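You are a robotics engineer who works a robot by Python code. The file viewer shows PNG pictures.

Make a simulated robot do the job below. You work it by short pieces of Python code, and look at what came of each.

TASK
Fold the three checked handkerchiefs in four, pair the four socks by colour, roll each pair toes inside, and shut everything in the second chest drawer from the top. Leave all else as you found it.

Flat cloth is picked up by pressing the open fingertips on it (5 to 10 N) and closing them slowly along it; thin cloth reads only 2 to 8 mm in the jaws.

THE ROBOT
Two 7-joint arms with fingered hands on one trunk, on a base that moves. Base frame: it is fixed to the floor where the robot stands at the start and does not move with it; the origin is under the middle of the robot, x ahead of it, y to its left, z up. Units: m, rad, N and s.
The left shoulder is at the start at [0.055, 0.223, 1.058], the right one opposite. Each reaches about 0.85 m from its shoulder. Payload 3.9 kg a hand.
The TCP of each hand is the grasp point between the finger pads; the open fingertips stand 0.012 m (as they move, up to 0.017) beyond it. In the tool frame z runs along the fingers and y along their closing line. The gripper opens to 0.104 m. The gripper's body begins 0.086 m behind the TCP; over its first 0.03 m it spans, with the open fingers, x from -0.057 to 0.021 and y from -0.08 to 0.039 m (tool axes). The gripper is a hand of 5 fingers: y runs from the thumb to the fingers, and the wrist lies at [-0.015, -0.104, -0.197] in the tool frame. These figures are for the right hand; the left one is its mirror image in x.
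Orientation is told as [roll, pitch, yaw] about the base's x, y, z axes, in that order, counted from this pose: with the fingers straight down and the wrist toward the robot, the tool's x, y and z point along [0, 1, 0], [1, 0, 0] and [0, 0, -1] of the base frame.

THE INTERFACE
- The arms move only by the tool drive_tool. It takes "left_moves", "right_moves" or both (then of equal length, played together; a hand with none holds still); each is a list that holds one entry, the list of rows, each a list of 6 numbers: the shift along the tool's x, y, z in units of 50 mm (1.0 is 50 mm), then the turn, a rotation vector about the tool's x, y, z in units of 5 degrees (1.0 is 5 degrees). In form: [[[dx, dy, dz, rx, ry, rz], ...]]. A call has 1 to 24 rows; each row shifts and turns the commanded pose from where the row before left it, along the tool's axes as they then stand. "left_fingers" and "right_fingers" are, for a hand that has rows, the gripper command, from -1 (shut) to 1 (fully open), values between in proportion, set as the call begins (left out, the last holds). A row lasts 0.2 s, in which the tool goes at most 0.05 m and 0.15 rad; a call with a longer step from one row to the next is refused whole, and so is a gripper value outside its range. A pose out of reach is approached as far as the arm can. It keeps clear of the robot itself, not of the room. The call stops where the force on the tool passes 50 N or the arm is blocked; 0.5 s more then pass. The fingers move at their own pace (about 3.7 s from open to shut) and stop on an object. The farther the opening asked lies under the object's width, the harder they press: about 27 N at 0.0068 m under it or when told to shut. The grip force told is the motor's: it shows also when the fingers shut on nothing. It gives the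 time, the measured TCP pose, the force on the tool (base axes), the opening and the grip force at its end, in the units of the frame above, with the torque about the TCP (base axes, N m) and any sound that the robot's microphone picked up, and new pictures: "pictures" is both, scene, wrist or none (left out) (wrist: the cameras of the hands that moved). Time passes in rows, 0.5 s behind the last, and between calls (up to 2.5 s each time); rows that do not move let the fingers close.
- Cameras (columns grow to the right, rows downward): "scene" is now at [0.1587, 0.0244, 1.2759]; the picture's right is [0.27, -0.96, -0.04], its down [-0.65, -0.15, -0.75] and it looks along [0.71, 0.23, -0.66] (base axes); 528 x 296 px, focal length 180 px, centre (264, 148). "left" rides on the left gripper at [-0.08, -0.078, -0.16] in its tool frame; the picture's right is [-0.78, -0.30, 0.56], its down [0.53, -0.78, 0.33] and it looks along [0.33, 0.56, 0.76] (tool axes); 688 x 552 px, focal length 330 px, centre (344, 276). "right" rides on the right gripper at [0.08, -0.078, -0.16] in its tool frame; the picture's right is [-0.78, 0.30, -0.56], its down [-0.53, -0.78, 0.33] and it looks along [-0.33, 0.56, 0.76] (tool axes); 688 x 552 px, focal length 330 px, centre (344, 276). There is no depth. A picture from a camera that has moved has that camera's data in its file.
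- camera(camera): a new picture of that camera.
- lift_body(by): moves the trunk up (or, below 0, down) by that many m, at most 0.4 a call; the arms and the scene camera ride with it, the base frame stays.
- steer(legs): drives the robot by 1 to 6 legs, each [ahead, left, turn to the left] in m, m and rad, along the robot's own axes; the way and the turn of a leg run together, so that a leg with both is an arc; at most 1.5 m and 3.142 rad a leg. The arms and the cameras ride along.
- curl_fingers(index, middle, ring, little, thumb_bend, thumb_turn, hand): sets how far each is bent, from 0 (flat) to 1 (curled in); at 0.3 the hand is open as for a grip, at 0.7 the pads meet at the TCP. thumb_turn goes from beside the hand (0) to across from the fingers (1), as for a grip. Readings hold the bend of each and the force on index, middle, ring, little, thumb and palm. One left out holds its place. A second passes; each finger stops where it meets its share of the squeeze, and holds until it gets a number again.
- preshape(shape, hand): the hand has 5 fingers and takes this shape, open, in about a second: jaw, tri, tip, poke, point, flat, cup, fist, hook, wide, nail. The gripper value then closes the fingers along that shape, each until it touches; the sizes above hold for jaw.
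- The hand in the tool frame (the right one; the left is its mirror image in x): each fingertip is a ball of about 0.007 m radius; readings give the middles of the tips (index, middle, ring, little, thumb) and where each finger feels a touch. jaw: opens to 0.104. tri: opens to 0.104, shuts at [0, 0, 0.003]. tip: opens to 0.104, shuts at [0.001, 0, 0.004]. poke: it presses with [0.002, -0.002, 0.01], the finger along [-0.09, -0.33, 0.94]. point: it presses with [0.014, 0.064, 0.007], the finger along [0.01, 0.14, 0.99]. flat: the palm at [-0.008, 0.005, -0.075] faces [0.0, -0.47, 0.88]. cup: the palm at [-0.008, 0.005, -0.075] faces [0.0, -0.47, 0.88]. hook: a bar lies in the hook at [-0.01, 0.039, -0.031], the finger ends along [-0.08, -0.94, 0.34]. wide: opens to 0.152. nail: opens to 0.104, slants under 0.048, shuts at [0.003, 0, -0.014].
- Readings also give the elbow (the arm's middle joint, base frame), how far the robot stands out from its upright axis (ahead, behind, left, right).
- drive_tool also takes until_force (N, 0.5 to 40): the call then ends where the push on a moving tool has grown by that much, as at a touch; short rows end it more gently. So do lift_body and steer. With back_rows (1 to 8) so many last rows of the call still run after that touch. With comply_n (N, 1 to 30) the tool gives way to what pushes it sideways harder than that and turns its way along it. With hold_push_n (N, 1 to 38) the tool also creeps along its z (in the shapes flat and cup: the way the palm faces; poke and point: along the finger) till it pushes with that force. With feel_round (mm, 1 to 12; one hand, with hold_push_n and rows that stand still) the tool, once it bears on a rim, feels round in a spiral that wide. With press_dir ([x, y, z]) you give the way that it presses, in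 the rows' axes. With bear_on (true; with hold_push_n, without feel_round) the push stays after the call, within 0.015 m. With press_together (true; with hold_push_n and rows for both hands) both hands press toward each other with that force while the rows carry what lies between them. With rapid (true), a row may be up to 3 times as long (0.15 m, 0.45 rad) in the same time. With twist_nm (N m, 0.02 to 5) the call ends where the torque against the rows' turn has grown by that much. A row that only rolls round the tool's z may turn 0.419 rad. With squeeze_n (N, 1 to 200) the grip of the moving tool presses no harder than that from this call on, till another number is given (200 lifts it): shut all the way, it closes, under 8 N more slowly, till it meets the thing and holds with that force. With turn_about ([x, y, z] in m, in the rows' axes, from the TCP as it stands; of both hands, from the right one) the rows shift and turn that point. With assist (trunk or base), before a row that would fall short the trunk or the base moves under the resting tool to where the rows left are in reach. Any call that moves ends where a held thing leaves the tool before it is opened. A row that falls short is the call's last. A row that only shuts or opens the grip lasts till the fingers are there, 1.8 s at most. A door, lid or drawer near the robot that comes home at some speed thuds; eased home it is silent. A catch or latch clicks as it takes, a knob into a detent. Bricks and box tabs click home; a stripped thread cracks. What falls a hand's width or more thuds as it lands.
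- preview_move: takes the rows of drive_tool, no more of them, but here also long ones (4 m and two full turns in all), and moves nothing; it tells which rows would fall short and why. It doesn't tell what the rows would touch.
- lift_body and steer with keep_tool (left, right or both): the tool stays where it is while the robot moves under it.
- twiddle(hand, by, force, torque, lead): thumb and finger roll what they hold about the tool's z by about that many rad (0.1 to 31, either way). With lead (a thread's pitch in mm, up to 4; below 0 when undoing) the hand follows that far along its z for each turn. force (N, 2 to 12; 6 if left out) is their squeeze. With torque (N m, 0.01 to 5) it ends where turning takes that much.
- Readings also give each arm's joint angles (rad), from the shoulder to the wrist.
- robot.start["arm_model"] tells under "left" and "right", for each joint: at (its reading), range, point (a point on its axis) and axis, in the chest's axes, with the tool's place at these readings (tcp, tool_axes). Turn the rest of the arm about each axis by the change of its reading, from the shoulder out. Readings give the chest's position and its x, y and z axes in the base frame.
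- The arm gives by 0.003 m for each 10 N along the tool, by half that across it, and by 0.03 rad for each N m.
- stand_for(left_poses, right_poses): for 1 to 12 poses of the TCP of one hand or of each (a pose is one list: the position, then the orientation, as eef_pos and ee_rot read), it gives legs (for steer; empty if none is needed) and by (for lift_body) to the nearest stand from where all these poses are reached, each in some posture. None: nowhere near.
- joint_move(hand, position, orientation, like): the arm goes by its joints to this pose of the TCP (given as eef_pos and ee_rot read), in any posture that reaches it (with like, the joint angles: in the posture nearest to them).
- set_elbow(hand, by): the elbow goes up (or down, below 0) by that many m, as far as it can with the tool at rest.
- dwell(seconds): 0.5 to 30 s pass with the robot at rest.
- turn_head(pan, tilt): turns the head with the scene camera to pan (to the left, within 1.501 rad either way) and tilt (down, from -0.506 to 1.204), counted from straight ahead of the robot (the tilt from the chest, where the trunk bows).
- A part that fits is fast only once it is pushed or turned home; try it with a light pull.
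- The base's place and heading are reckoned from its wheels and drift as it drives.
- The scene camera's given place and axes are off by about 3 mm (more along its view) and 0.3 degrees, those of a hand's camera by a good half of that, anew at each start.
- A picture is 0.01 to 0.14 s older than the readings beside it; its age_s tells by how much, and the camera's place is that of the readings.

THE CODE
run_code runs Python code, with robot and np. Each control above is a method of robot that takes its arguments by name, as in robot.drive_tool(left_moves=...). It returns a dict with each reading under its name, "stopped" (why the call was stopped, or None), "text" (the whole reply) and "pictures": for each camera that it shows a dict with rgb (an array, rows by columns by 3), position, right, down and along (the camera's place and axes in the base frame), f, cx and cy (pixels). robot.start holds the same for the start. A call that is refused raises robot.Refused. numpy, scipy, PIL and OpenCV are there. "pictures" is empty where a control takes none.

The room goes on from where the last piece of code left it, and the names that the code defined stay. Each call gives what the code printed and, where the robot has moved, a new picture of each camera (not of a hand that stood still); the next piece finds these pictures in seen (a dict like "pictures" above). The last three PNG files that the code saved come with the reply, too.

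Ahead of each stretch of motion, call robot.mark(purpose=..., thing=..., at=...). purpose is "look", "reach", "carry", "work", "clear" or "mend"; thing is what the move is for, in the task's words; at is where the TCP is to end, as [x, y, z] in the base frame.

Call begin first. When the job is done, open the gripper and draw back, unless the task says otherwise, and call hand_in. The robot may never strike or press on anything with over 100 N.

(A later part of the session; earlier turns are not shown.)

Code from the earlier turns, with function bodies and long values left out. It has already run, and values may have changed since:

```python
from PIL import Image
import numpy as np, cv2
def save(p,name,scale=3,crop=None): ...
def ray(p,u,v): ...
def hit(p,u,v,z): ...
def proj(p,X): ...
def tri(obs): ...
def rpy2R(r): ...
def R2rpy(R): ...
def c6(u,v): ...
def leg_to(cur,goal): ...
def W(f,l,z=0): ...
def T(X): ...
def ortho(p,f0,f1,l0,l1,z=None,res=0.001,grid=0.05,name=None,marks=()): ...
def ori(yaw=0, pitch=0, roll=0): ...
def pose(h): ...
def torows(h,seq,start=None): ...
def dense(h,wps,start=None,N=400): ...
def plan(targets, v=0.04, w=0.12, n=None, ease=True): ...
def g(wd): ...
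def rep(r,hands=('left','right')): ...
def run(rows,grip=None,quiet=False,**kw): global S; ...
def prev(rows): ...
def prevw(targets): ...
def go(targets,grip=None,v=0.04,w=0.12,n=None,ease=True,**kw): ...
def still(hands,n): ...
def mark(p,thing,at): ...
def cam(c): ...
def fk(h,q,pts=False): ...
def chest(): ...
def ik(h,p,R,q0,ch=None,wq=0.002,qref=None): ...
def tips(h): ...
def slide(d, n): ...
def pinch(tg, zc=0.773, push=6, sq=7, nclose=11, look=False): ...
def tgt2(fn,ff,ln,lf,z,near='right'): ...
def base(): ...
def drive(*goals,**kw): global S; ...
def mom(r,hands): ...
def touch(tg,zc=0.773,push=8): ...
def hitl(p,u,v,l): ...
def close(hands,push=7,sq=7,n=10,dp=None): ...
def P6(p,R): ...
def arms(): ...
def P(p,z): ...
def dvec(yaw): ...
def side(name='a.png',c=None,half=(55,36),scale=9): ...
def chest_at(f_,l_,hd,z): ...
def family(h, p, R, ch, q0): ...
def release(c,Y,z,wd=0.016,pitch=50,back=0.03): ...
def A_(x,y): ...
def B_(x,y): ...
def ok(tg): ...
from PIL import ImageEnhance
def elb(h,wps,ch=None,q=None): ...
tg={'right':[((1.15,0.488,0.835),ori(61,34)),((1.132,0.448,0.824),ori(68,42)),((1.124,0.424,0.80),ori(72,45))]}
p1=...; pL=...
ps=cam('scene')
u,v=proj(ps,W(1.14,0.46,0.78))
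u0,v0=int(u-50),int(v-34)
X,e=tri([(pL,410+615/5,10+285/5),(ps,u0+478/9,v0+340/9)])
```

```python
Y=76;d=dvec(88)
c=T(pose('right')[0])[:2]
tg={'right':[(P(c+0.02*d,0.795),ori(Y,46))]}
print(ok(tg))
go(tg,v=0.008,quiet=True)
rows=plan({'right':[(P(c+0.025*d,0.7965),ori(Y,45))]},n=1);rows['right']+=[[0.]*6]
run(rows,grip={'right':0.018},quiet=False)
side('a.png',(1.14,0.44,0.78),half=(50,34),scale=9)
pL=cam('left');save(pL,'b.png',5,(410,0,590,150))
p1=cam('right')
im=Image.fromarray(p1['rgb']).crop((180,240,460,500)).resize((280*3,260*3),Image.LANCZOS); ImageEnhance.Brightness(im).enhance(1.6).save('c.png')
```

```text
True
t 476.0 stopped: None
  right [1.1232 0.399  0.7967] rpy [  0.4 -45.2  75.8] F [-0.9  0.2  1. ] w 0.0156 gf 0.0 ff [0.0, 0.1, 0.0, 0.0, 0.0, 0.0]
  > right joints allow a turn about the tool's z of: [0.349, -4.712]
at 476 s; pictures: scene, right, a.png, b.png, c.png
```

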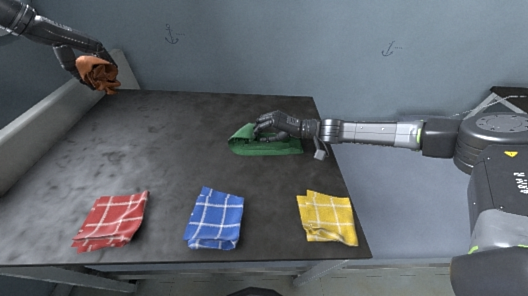

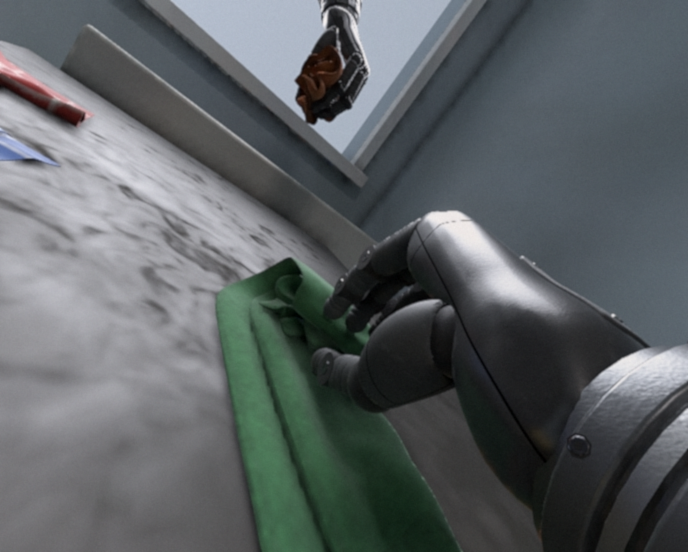

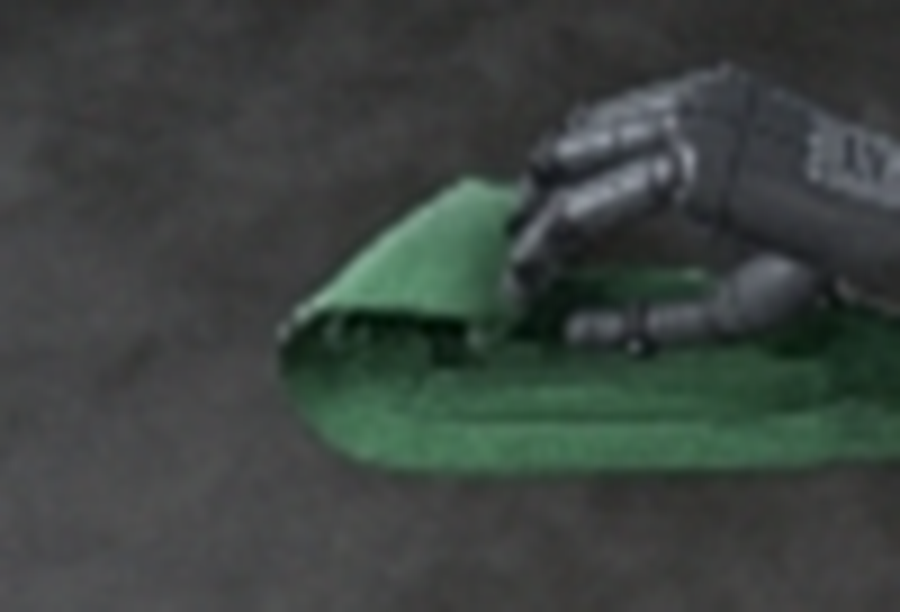

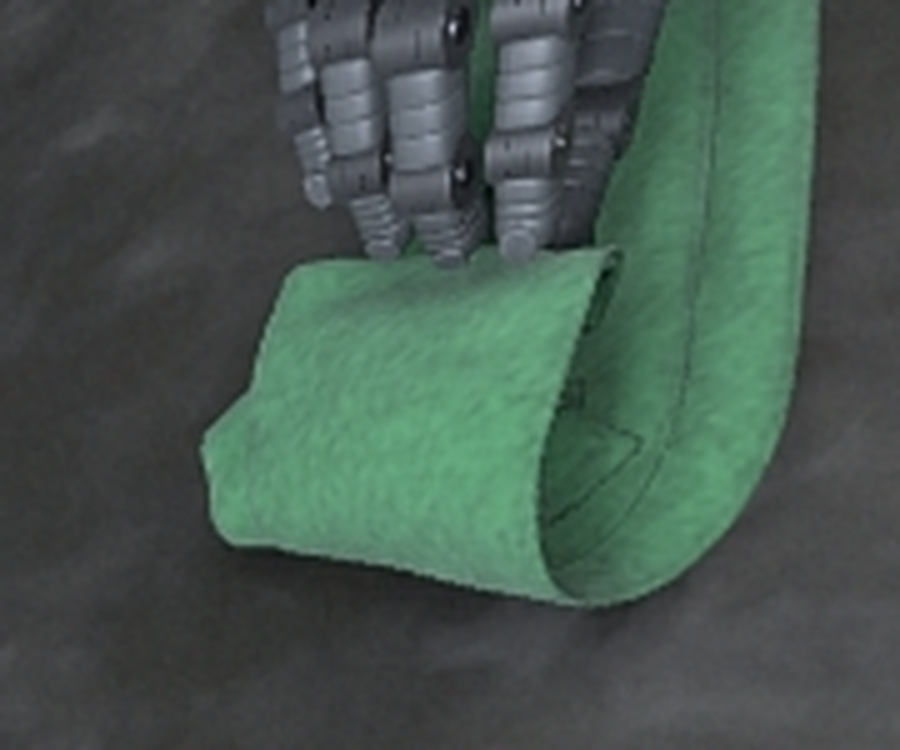

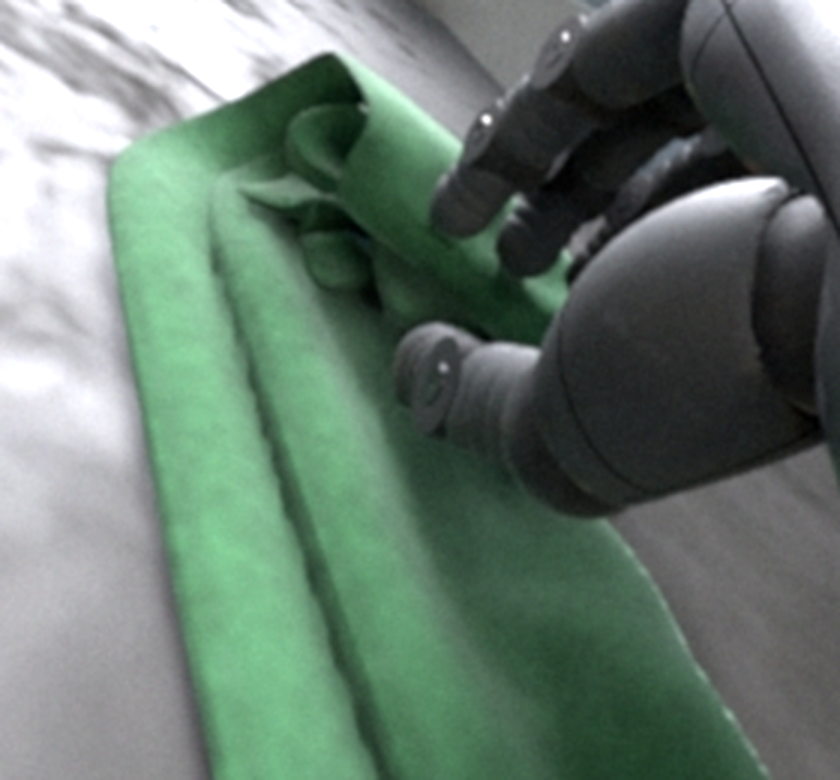

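```python
d=dvec(85)
c=T(pose('right')[0])[:2]
tg={'right':[(P(c+0.008*d,0.81),ori(76,38)),(P(c-0.005*d,0.848),ori(73,18)),((1.136,0.478,0.845),ori(68,-8))]}
print(ok(tg))
mark('reach','fold of the green pair',(1.136,0.478,0.845))
go(tg,grip={'right':0.04},v=0.02,w=0.14);arms()
p2=cam('right')
ortho(p2,1.03,1.25,0.34,0.56,z=0.785,res=0.0003,name='c.png')
ps2=side('a.png',(1.14,0.44,0.78),half=(50,34),scale=9)
pL=cam('left');save(pL,'b.png',5,(410,0,590,150))
```

```text
True
t 478.5 stopped: None
  right [1.1356 0.4785 0.8452] rpy [-0.2  8.3 67.9] F [0.1 0.1 0.3] w 0.0384 gf 0.0 ff [0.1, 0.0, 0.0, 0.0, 0.0, 0.0]
  > right joints allow a turn about the tool's z of: [0.175, -1.047]
  left elbow [0.7971 0.8013 1.059 ] q [1.909, 0.326, -0.89, 0.428, 1.515, -1.62, -1.002]
  right elbow [0.9204 0.2059 1.18  ] q [2.405, 0.25, -2.539, 1.333, -0.435, 0.646, 2.606]
  chest [0.5462 0.4065 1.0186] pitch 0.226 travel [-0.14, 0.251] [0.77, 0.43, 0.39, 0.37]
at 479 s; pictures: scene, right, c.png, a.png, b.png
```

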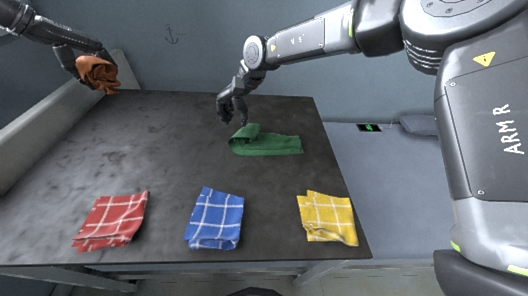

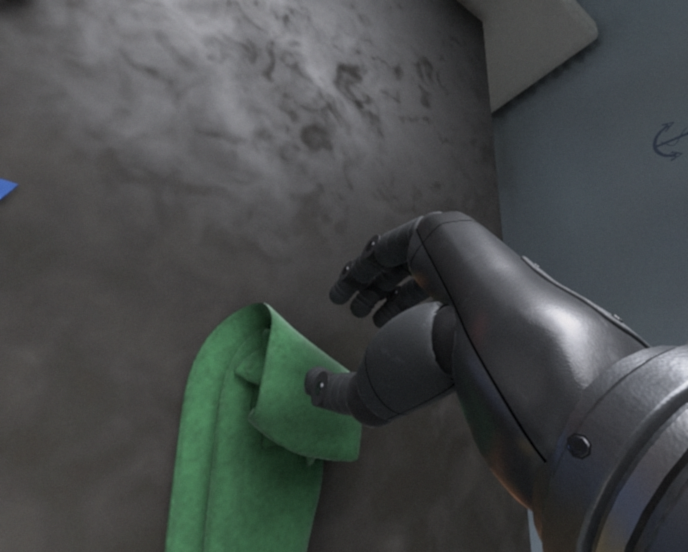

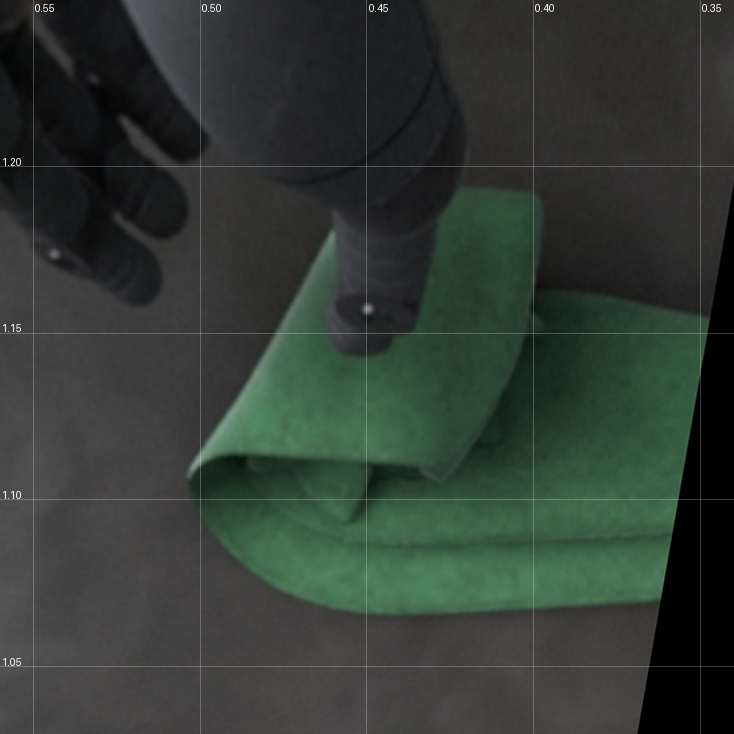

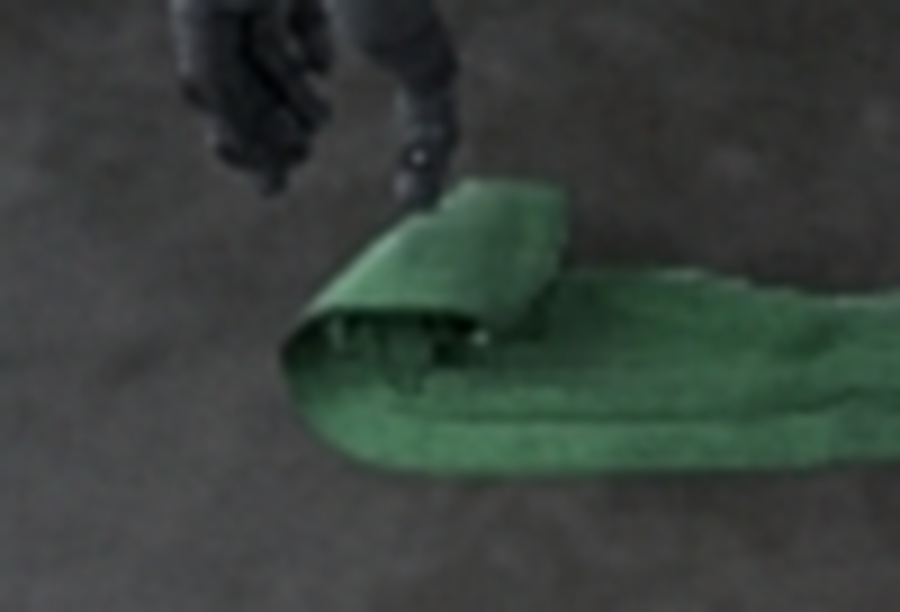

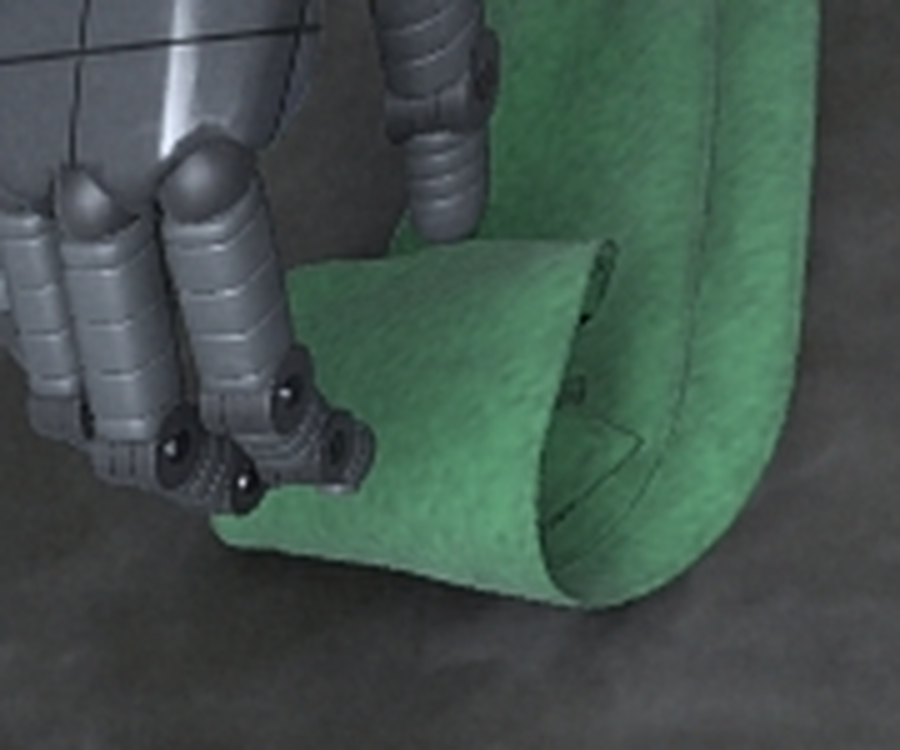

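```python
Y=67
c=np.array([1.137,0.469])
flip=[((1.135,0.457,0.812),ori(72,8)),((1.127,0.412,0.843),ori(80,33)),((1.119,0.37,0.83),ori(86,42)),((1.115,0.346,0.805),ori(89,45))]
good=ok({'right':[(P(c,0.778),ori(Y,-10))]+flip});print(good)
elb('right',[(P(c,0.778),ori(Y,-10))]+flip)
if good:
    mark('reach','fold of the green pair',(c[0],c[1],0.78))
    go({'right':[(P(c,0.792),ori(Y,-10))]},v=0.02,quiet=True)
    mark('work','roll the green pair',(c[0],c[1],0.78))
    touch({'right':(c,ori(Y,-10))},zc=0.780,push=4)
    close(['right'],push=4,sq=7,n=7);arms()
    side('a.png',(1.14,0.44,0.78),half=(50,34),scale=9)
    pL=cam('left');save(pL,'b.png',5,(410,0,590,150))
```

```text
True
  right [1.137 0.469 0.778] err 0.000 0.00 elbow [0.943 0.209 1.141] q [ 2.27  0.26 -2.54  1.33 -0.54  0.56  2.65]
  right [1.135 0.457 0.812] err 0.000 0.00 elbow [0.938 0.112 1.121] q [ 2.25  0.57 -2.35  1.52 -0.57  0.4   2.42]
  right [1.127 0.412 0.843] err 0.000 0.00 elbow [0.904 0.003 1.016] q [ 1.85  0.98 -1.83  1.59 -0.31  0.52  1.75]
  right [1.119 0.37  0.83 ] err 0.000 0.00 elbow [ 0.885 -0.018  0.979] q [ 1.63  1.06 -1.66  1.49 -0.1   0.77  1.43]
  right [1.115 0.346 0.805] err 0.000 0.00 elbow [ 0.88  -0.019  0.963] q [ 1.53  1.06 -1.62  1.4  -0.03  0.92  1.29]
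t 481.6 stopped: None
  right [1.1374 0.4685 0.7833] rpy [ 0.1 10.  66.7] F [-0.2  0.7  2. ] w 0.0398 gf 0.2 ff [0.1, 0.1, 0.0, 0.1, 0.1, 0.0]
  > left_mean force: [0.35, -0.23, -0.14]
  > right_mean force: [0.79, 0.15, 1.8]
  > right joints allow a turn about the tool's z of: [0.175, -1.047]
  right Fz 2.0 M tool [ 0.13 -0.06 -0.01] tip z [0.7752 0.7743 0.7784 0.7893 0.7852]
t 485.0 stopped: None
  right [1.1372 0.4692 0.783 ] rpy [ 0.  10.  66.7] F [-0.2  0.7  4.1] w 0.0 gf 7.0 ff [0.0, 0.0, 0.0, 0.0, 0.0, 0.1]
  > left_mean force: [0.34, -0.19, -0.06]
  > right_mean force: [0.89, 0.0, 3.89]
  > right joints allow a turn about the tool's z of: [0.175, -1.047]
right [[0.0073, 0.0021, 0.0039], [-0.0106, 0.0045, 0.0046], [-0.0002, -0.0191, 0.0043]]
  left elbow [0.7973 0.8003 1.059 ] q [1.911, 0.325, -0.89, 0.424, 1.515, -1.62, -1.004]
  right elbow [0.9382 0.2086 1.147 ] q [2.288, 0.258, -2.543, 1.333, -0.527, 0.567, 2.651]
  chest [0.5459 0.4066 1.0185] pitch 0.226 travel [-0.14, 0.251] [0.77, 0.43, 0.39, 0.37]
at 485 s; pictures: scene, right, a.png, b.png
```

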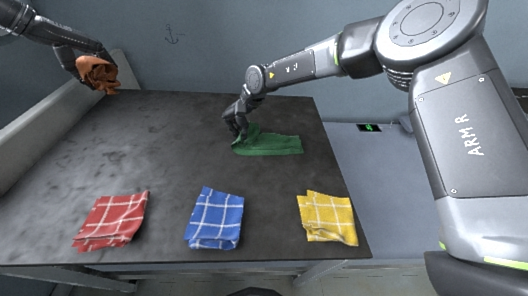

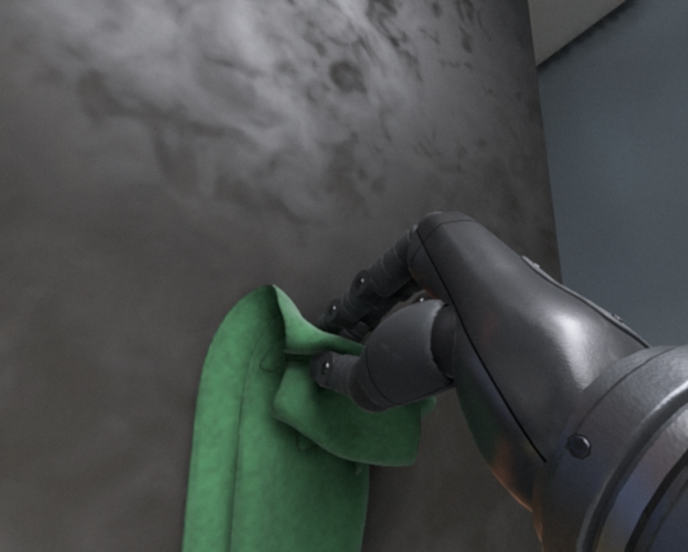

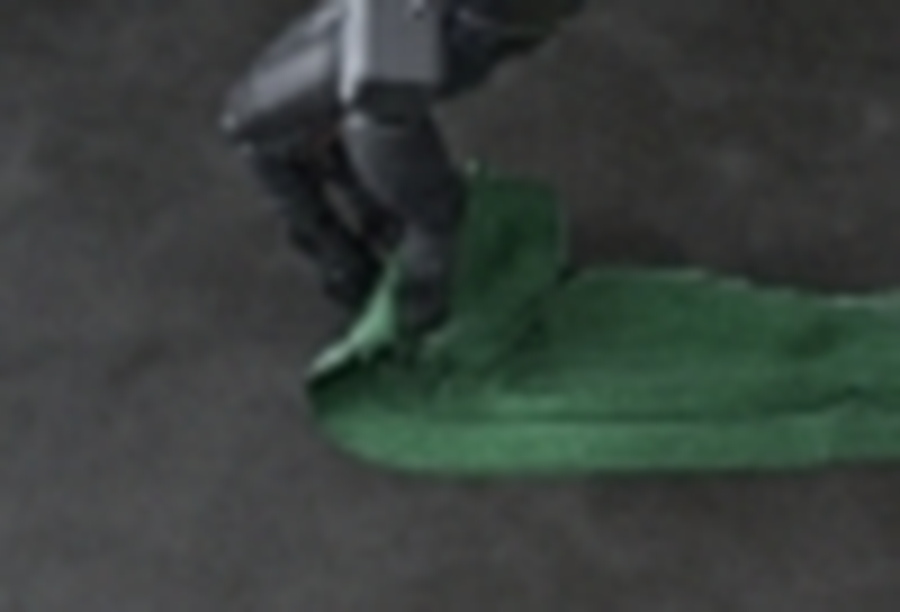

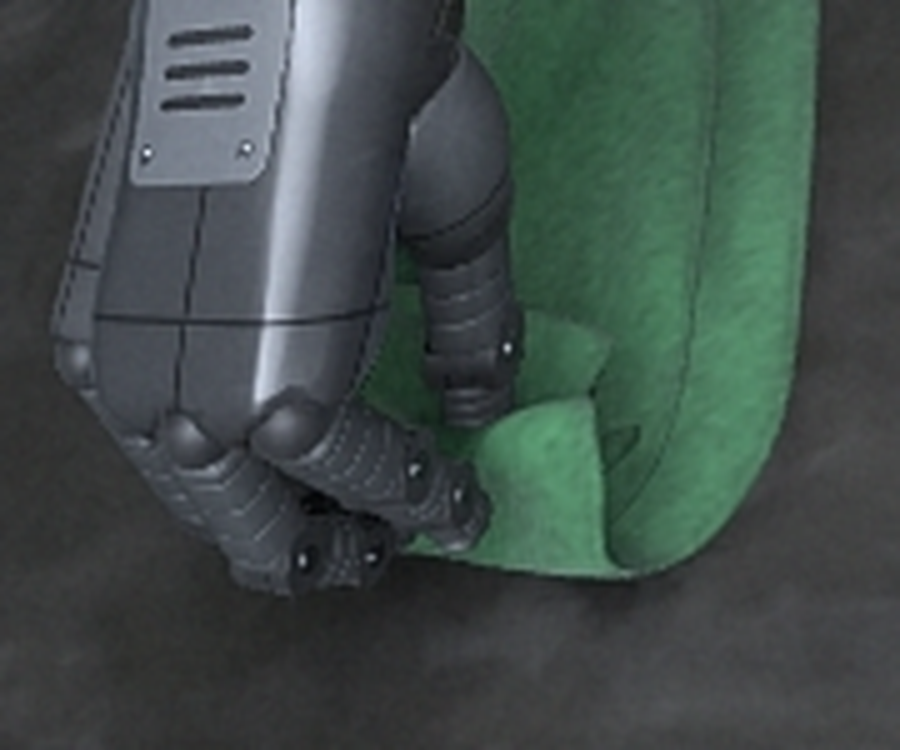

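```python
tg={'right':flip}
if ok(tg):
    mark('work','roll the green pair',(1.115,0.346,0.805))
    go(tg,v=0.016,w=0.12);arms()
    side('a.png',(1.12,0.37,0.78),half=(50,34),scale=9)
    pL=cam('left');save(pL,'b.png',5,(430,0,610,130))
    p1=cam('right')
    im=Image.fromarray(p1['rgb']).crop((180,240,460,552)).resize((280*3,312*3),Image.LANCZOS); ImageEnhance.Brightness(im).enhance(1.6).save('c.png')
```

```text
t 488.8 stopped: None
  right [1.1153 0.3451 0.8035] rpy [  0.  -45.1  89.3] F [-0.8 -0.1  1. ] w 0.0 gf 7.5 ff [0.0, 0.0, 0.0, 0.0, 0.0, 0.0]
  > right joints allow a turn about the tool's z of: [4.363, -6.283]
  left elbow [0.7973 0.8003 1.059 ] q [1.911, 0.325, -0.89, 0.422, 1.515, -1.62, -1.005]
  right elbow [ 0.8764 -0.0207  0.955 ] q [1.471, 1.061, -1.536, 1.395, -0.084, 0.929, 1.332]
  chest [0.5462 0.4053 1.0185] pitch 0.226 travel [-0.14, 0.251] [0.77, 0.43, 0.39, 0.56]
at 489 s; pictures: scene, right, a.png, b.png, c.png
```

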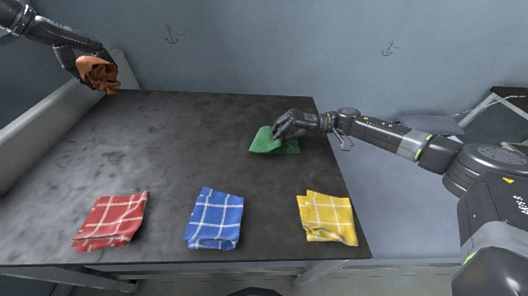

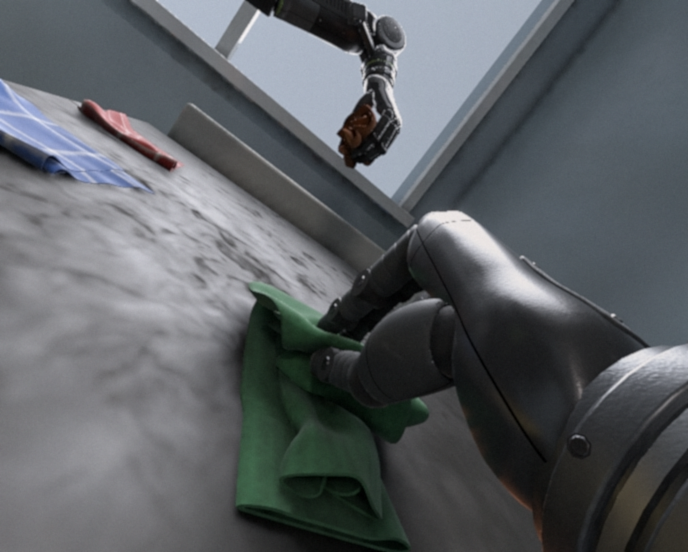

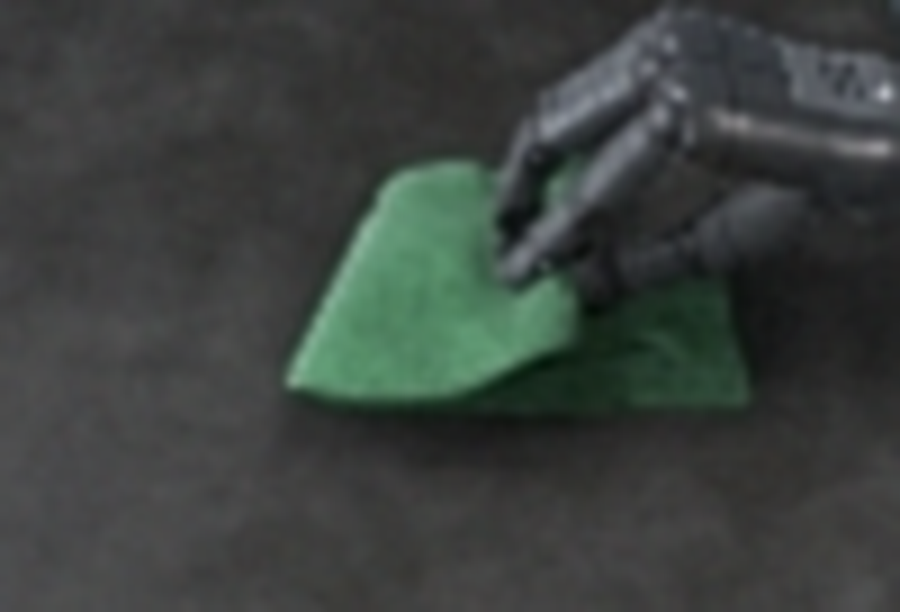

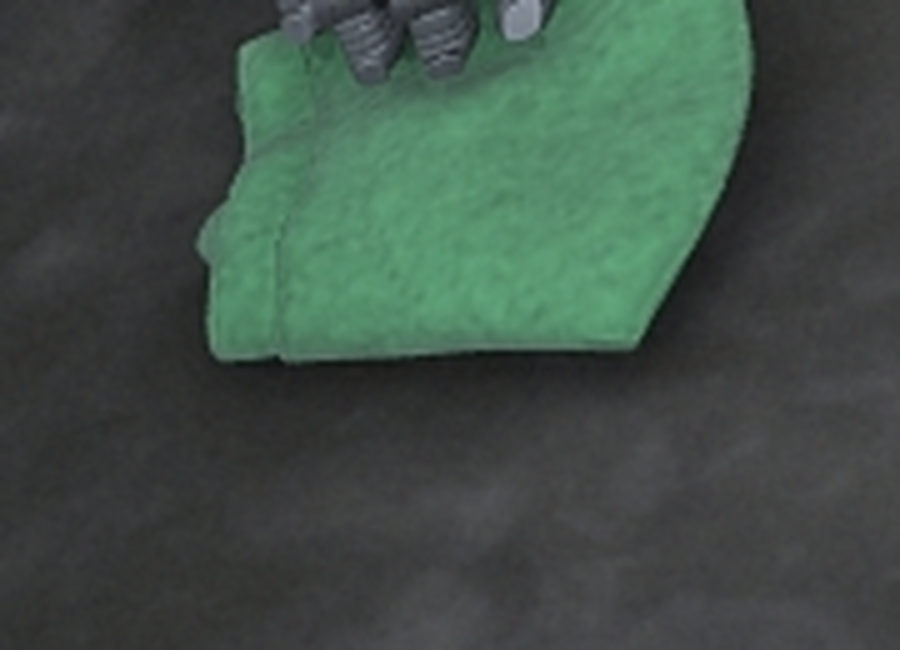

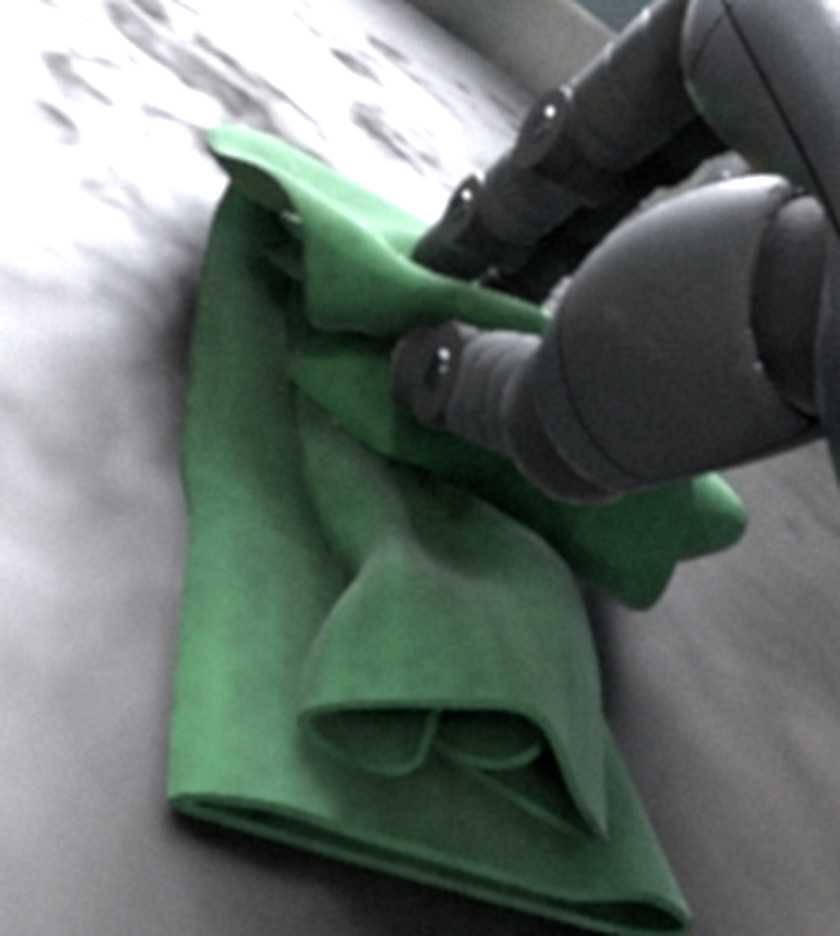

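```python
Y=90;d=dvec(84)
c=T(pose('right')[0])[:2]
go({'right':[(P(c+0.014*d,0.801),ori(Y,46))]},n=2,quiet=True)
rows=plan({'right':[(P(c+0.02*d,0.803),ori(Y,45))]},n=1);rows['right']+=[[0.]*6]
run(rows,grip={'right':0.026},quiet=True)
side('a.png',(1.12,0.37,0.78),half=(50,34),scale=9)
pL=cam('left');save(pL,'b.png',5,(430,0,610,130))
p1=cam('right')
im=Image.fromarray(p1['rgb']).crop((180,240,460,552)).resize((280*3,312*3),Image.LANCZOS); ImageEnhance.Brightness(im).enhance(1.6).save('c.png')
```

```text
at 491 s; pictures: scene, right, a.png, b.png, c.png
```

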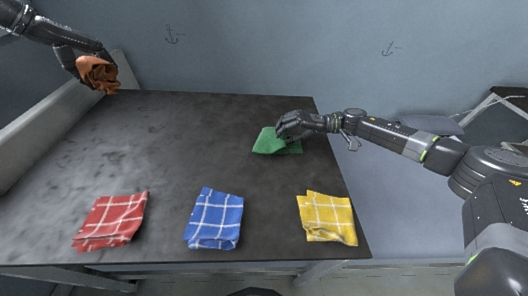

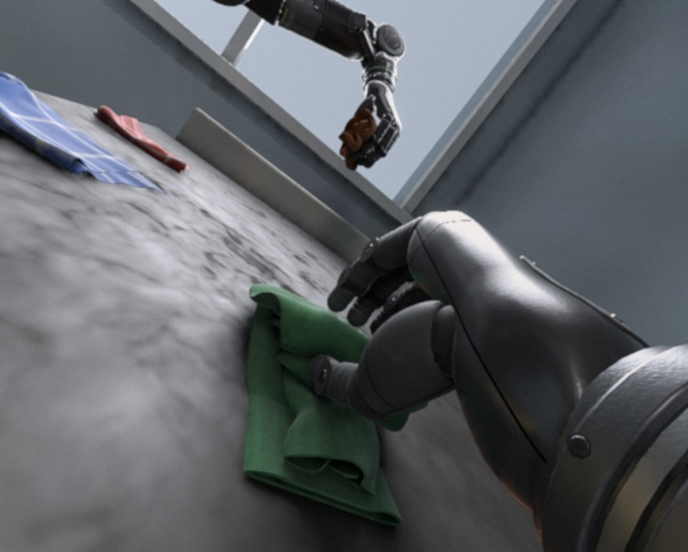

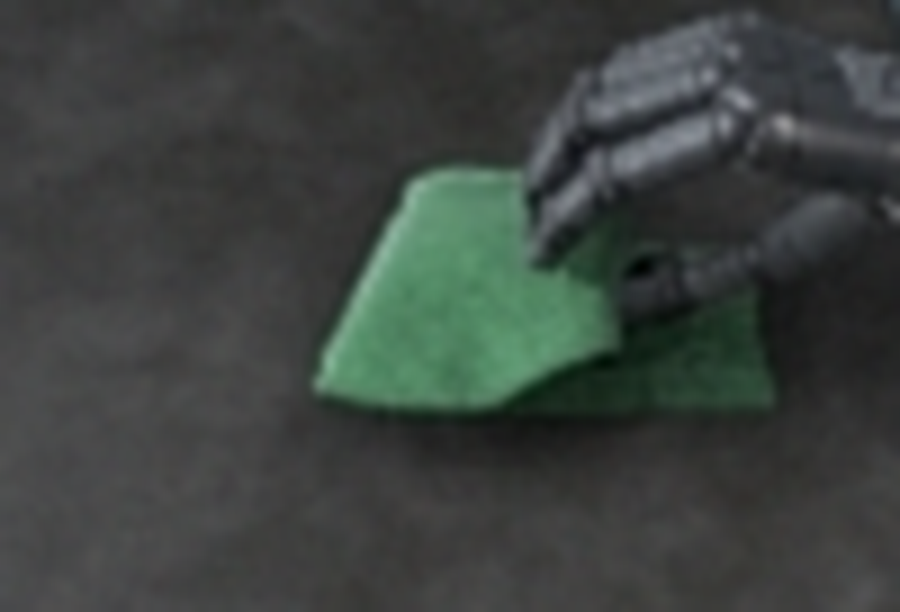

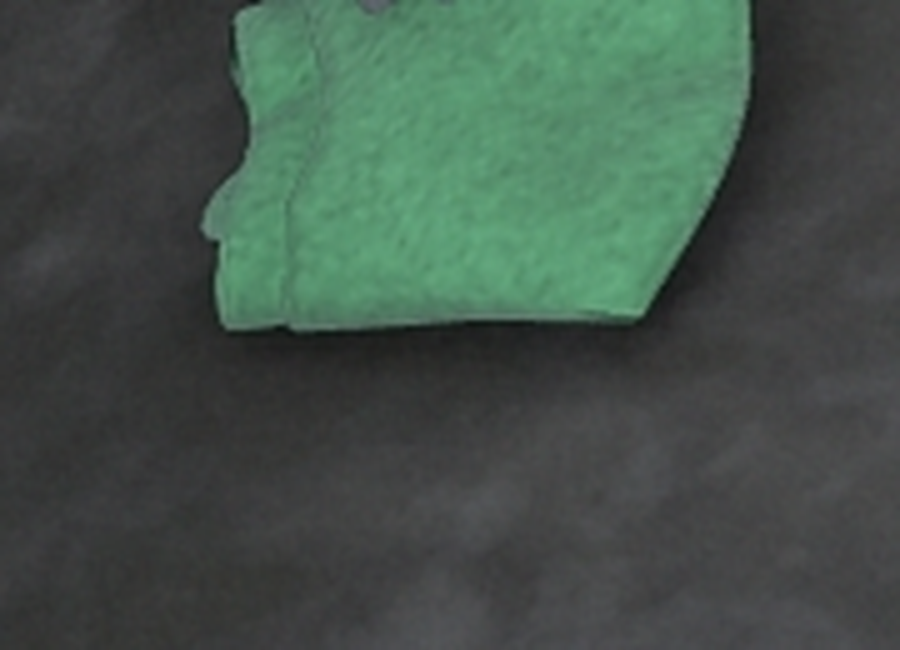

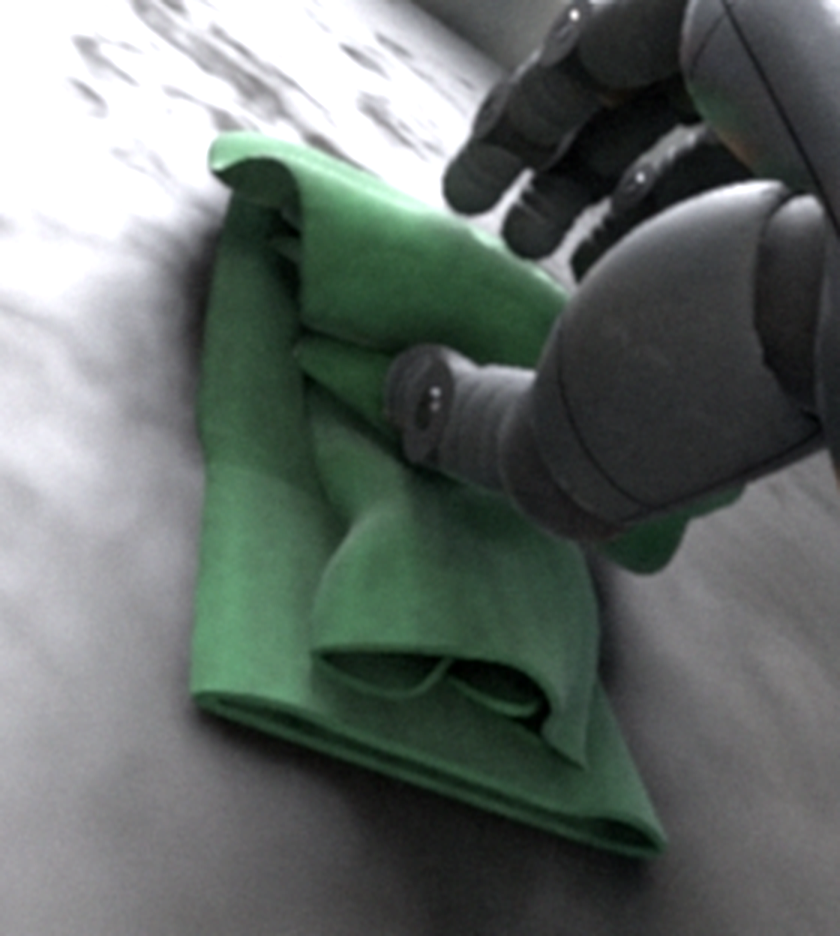

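```python
d=dvec(90)
c=T(pose('right')[0])[:2]
tg={'right':[(P(c+0.016*d,0.813),ori(89,38)),(P(c+0.008*d,0.85),ori(86,18)),((1.115,0.395,0.845),ori(80,-8))]}
print(ok(tg))
mark('reach','fold of the green pair',(1.115,0.395,0.845))
go(tg,grip={'right':0.042},v=0.02,w=0.14);arms()
p2=cam('right')
ortho(p2,1.02,1.24,0.24,0.48,z=0.785,res=0.0003,name='c.png')
ps2=side('a.png',(1.12,0.35,0.78),half=(50,34),scale=9)
pL=cam('left');save(pL,'b.png',5,(430,0,610,130))
```

```text
True
t 493.5 stopped: None
  right [1.1149 0.3956 0.8455] rpy [-0.3  8.  79.8] F [0.  0.3 0.3] w 0.0423 gf 0.1 ff [0.0, 0.0, 0.1, 0.0, 0.0, 0.0]
  > right joints allow a turn about the tool's z of: [0.175, -1.396]
  left elbow [0.7973 0.8003 1.06  ] q [1.909, 0.325, -0.89, 0.422, 1.515, -1.618, -1.005]
  right elbow [0.9302 0.0793 1.104 ] q [2.187, 0.689, -2.033, 1.499, -1.018, 0.937, 2.634]
  chest [0.5459 0.4058 1.0193] pitch 0.225 travel [-0.14, 0.251] [0.77, 0.43, 0.39, 0.5]
at 494 s; pictures: scene, right, c.png, a.png, b.png
```

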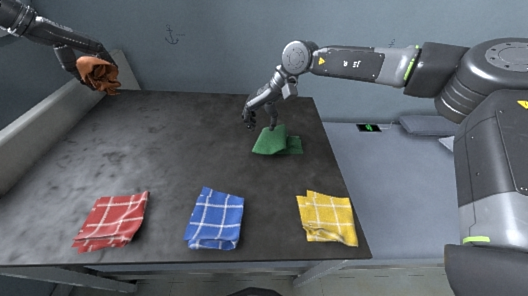

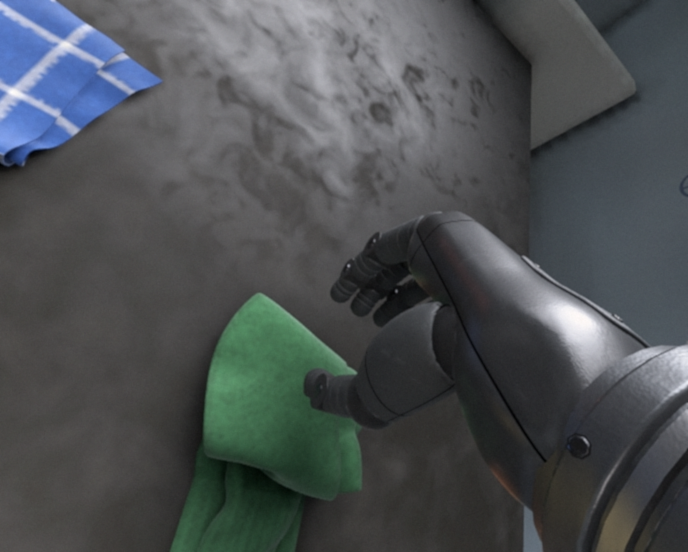

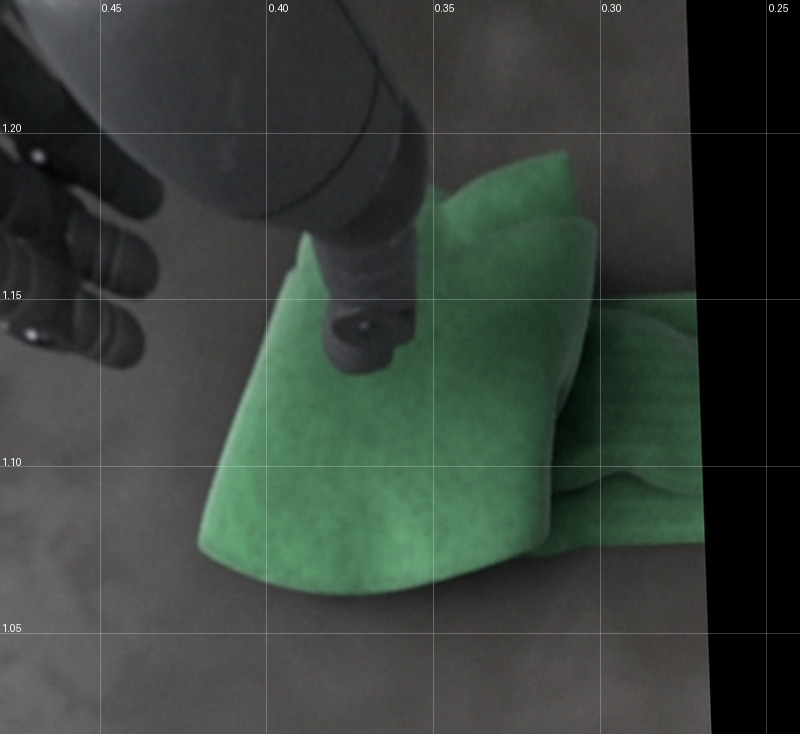

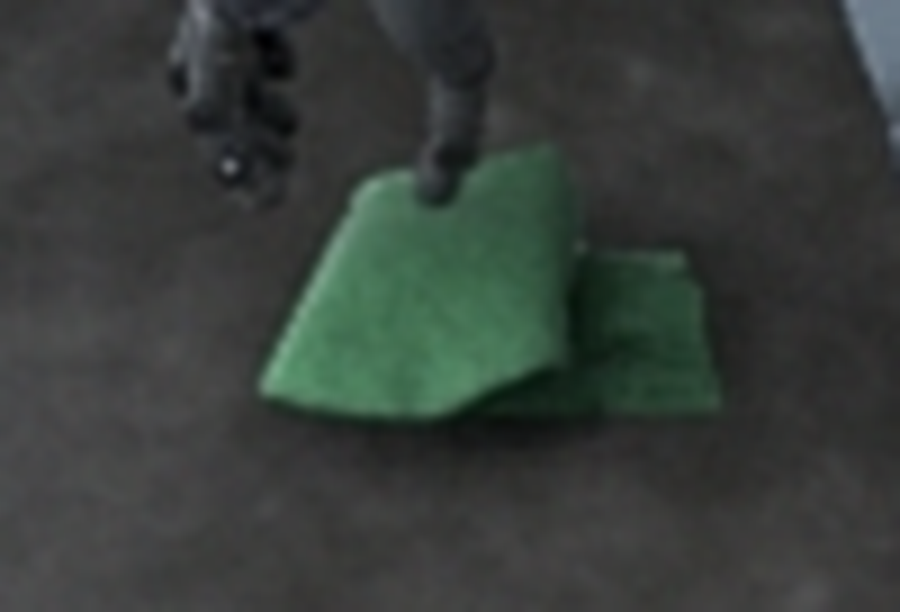

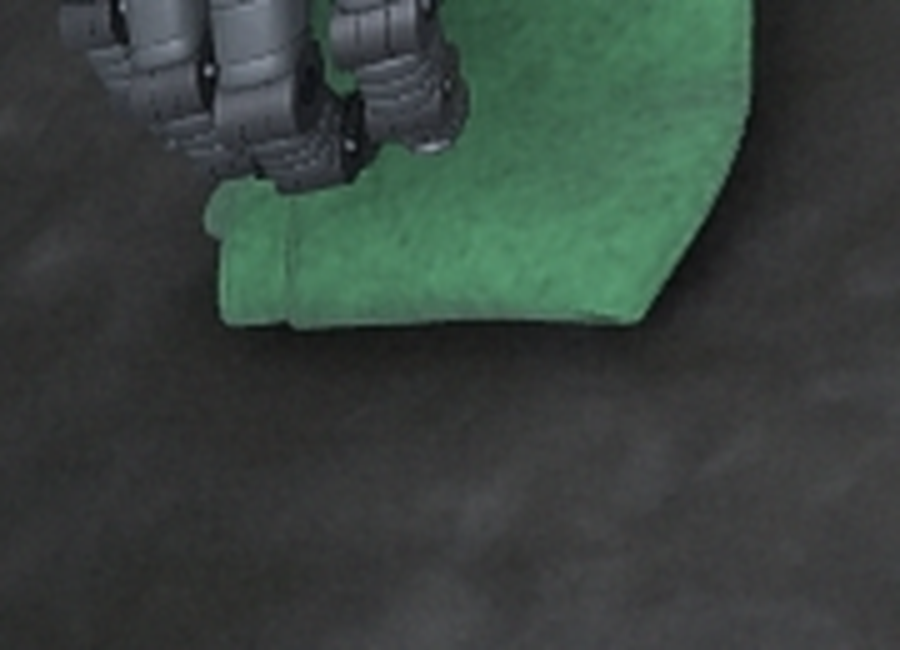

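```python
Y=76
c=np.array([1.114,0.390])
flip=[((1.114,0.38,0.815),ori(79,8)),((1.113,0.34,0.843),ori(84,33)),((1.112,0.298,0.834),ori(88,43)),((1.111,0.272,0.811),ori(90,46))]
good=ok({'right':[(P(c,0.778),ori(Y,-11))]+flip});print(good)
elb('right',[(P(c,0.778),ori(Y,-11))]+flip)
if good:
    mark('reach','fold of the green pair',(c[0],c[1],0.78))
    go({'right':[(P(c,0.792),ori(Y,-11))]},grip={'right':0.046},v=0.02,quiet=True)
    mark('work','roll the green pair',(c[0],c[1],0.78))
    touch({'right':(c,ori(Y,-11))},zc=0.779,push=4)
    close(['right'],push=4,sq=7,n=8);arms()
    side('a.png',(1.12,0.35,0.78),half=(50,34),scale=9)
    pL=cam('left');save(pL,'b.png',5,(430,0,610,130))
```

```text
True
  right [1.114 0.39  0.778] err 0.000 0.00 elbow [0.942 0.09  1.083] q [ 2.1   0.66 -2.12  1.51 -1.1   0.82  2.72]
  right [1.114 0.38  0.815] err 0.000 0.00 elbow [0.913 0.02  1.051] q [ 2.02  0.91 -1.94  1.62 -0.96  0.7   2.44]
  right [1.113 0.34  0.843] err 0.000 0.00 elbow [ 0.868 -0.037  0.991] q [ 1.67  1.14 -1.58  1.58 -0.43  0.76  1.76]
  right [1.112 0.298 0.834] err 0.000 0.00 elbow [ 0.854 -0.046  0.969] q [ 1.49  1.17 -1.47  1.43 -0.17  0.99  1.45]
  right [1.111 0.272 0.811] err 0.000 0.00 elbow [ 0.853 -0.045  0.956] q [ 1.41  1.16 -1.45  1.32 -0.1   1.13  1.32]
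t 496.5 stopped: None
  right [1.1142 0.3896 0.7783] rpy [ 0.1 10.9 75.8] F [-0.2  1.   4. ] w 0.0456 gf 0.0 ff [2.3, 0.0, 0.1, 0.0, 0.1, 0.1]
  > left_mean force: [0.48, -0.3, -0.06]
  > right_mean force: [0.62, -0.21, 3.6]
  > right_touch: [[0.0106, 0.0309, 0.0127], -, -, -, -]
  > right joints allow a turn about the tool's z of: [0.175, -1.571]
  right Fz 4.0 M tool [ 0.09 -0.07 -0.04] tip z [0.7694 0.7691 0.7725 0.7848 0.7809]
t 500.2 stopped: None
  right [1.1137 0.3886 0.7778] rpy [ 0.1 11.1 75.7] F [-0.7  0.1  4. ] w 0.0003 gf 6.9 ff [0.0, 0.0, 0.0, 0.0, 0.0, 0.0]
  > left_mean force: [0.5, -0.26, -0.12]
  > right_mean force: [0.12, 0.8, 4.16]
  > right joints allow a turn about the tool's z of: [0.175, -1.571]
right [[0.0075, 0.0009, 0.0036], [-0.0112, 0.0023, 0.0036], [0.0001, -0.0193, 0.0033]]
  left elbow [0.7973 0.8003 1.06  ] q [1.909, 0.323, -0.89, 0.419, 1.515, -1.618, -1.007]
  right elbow [0.9388 0.0872 1.084 ] q [2.105, 0.667, -2.112, 1.515, -1.112, 0.826, 2.731]
  chest [0.5454 0.4058 1.0194] pitch 0.224 travel [-0.14, 0.251] [0.77, 0.43, 0.39, 0.49]
at 500 s; pictures: scene, right, a.png, b.png
```

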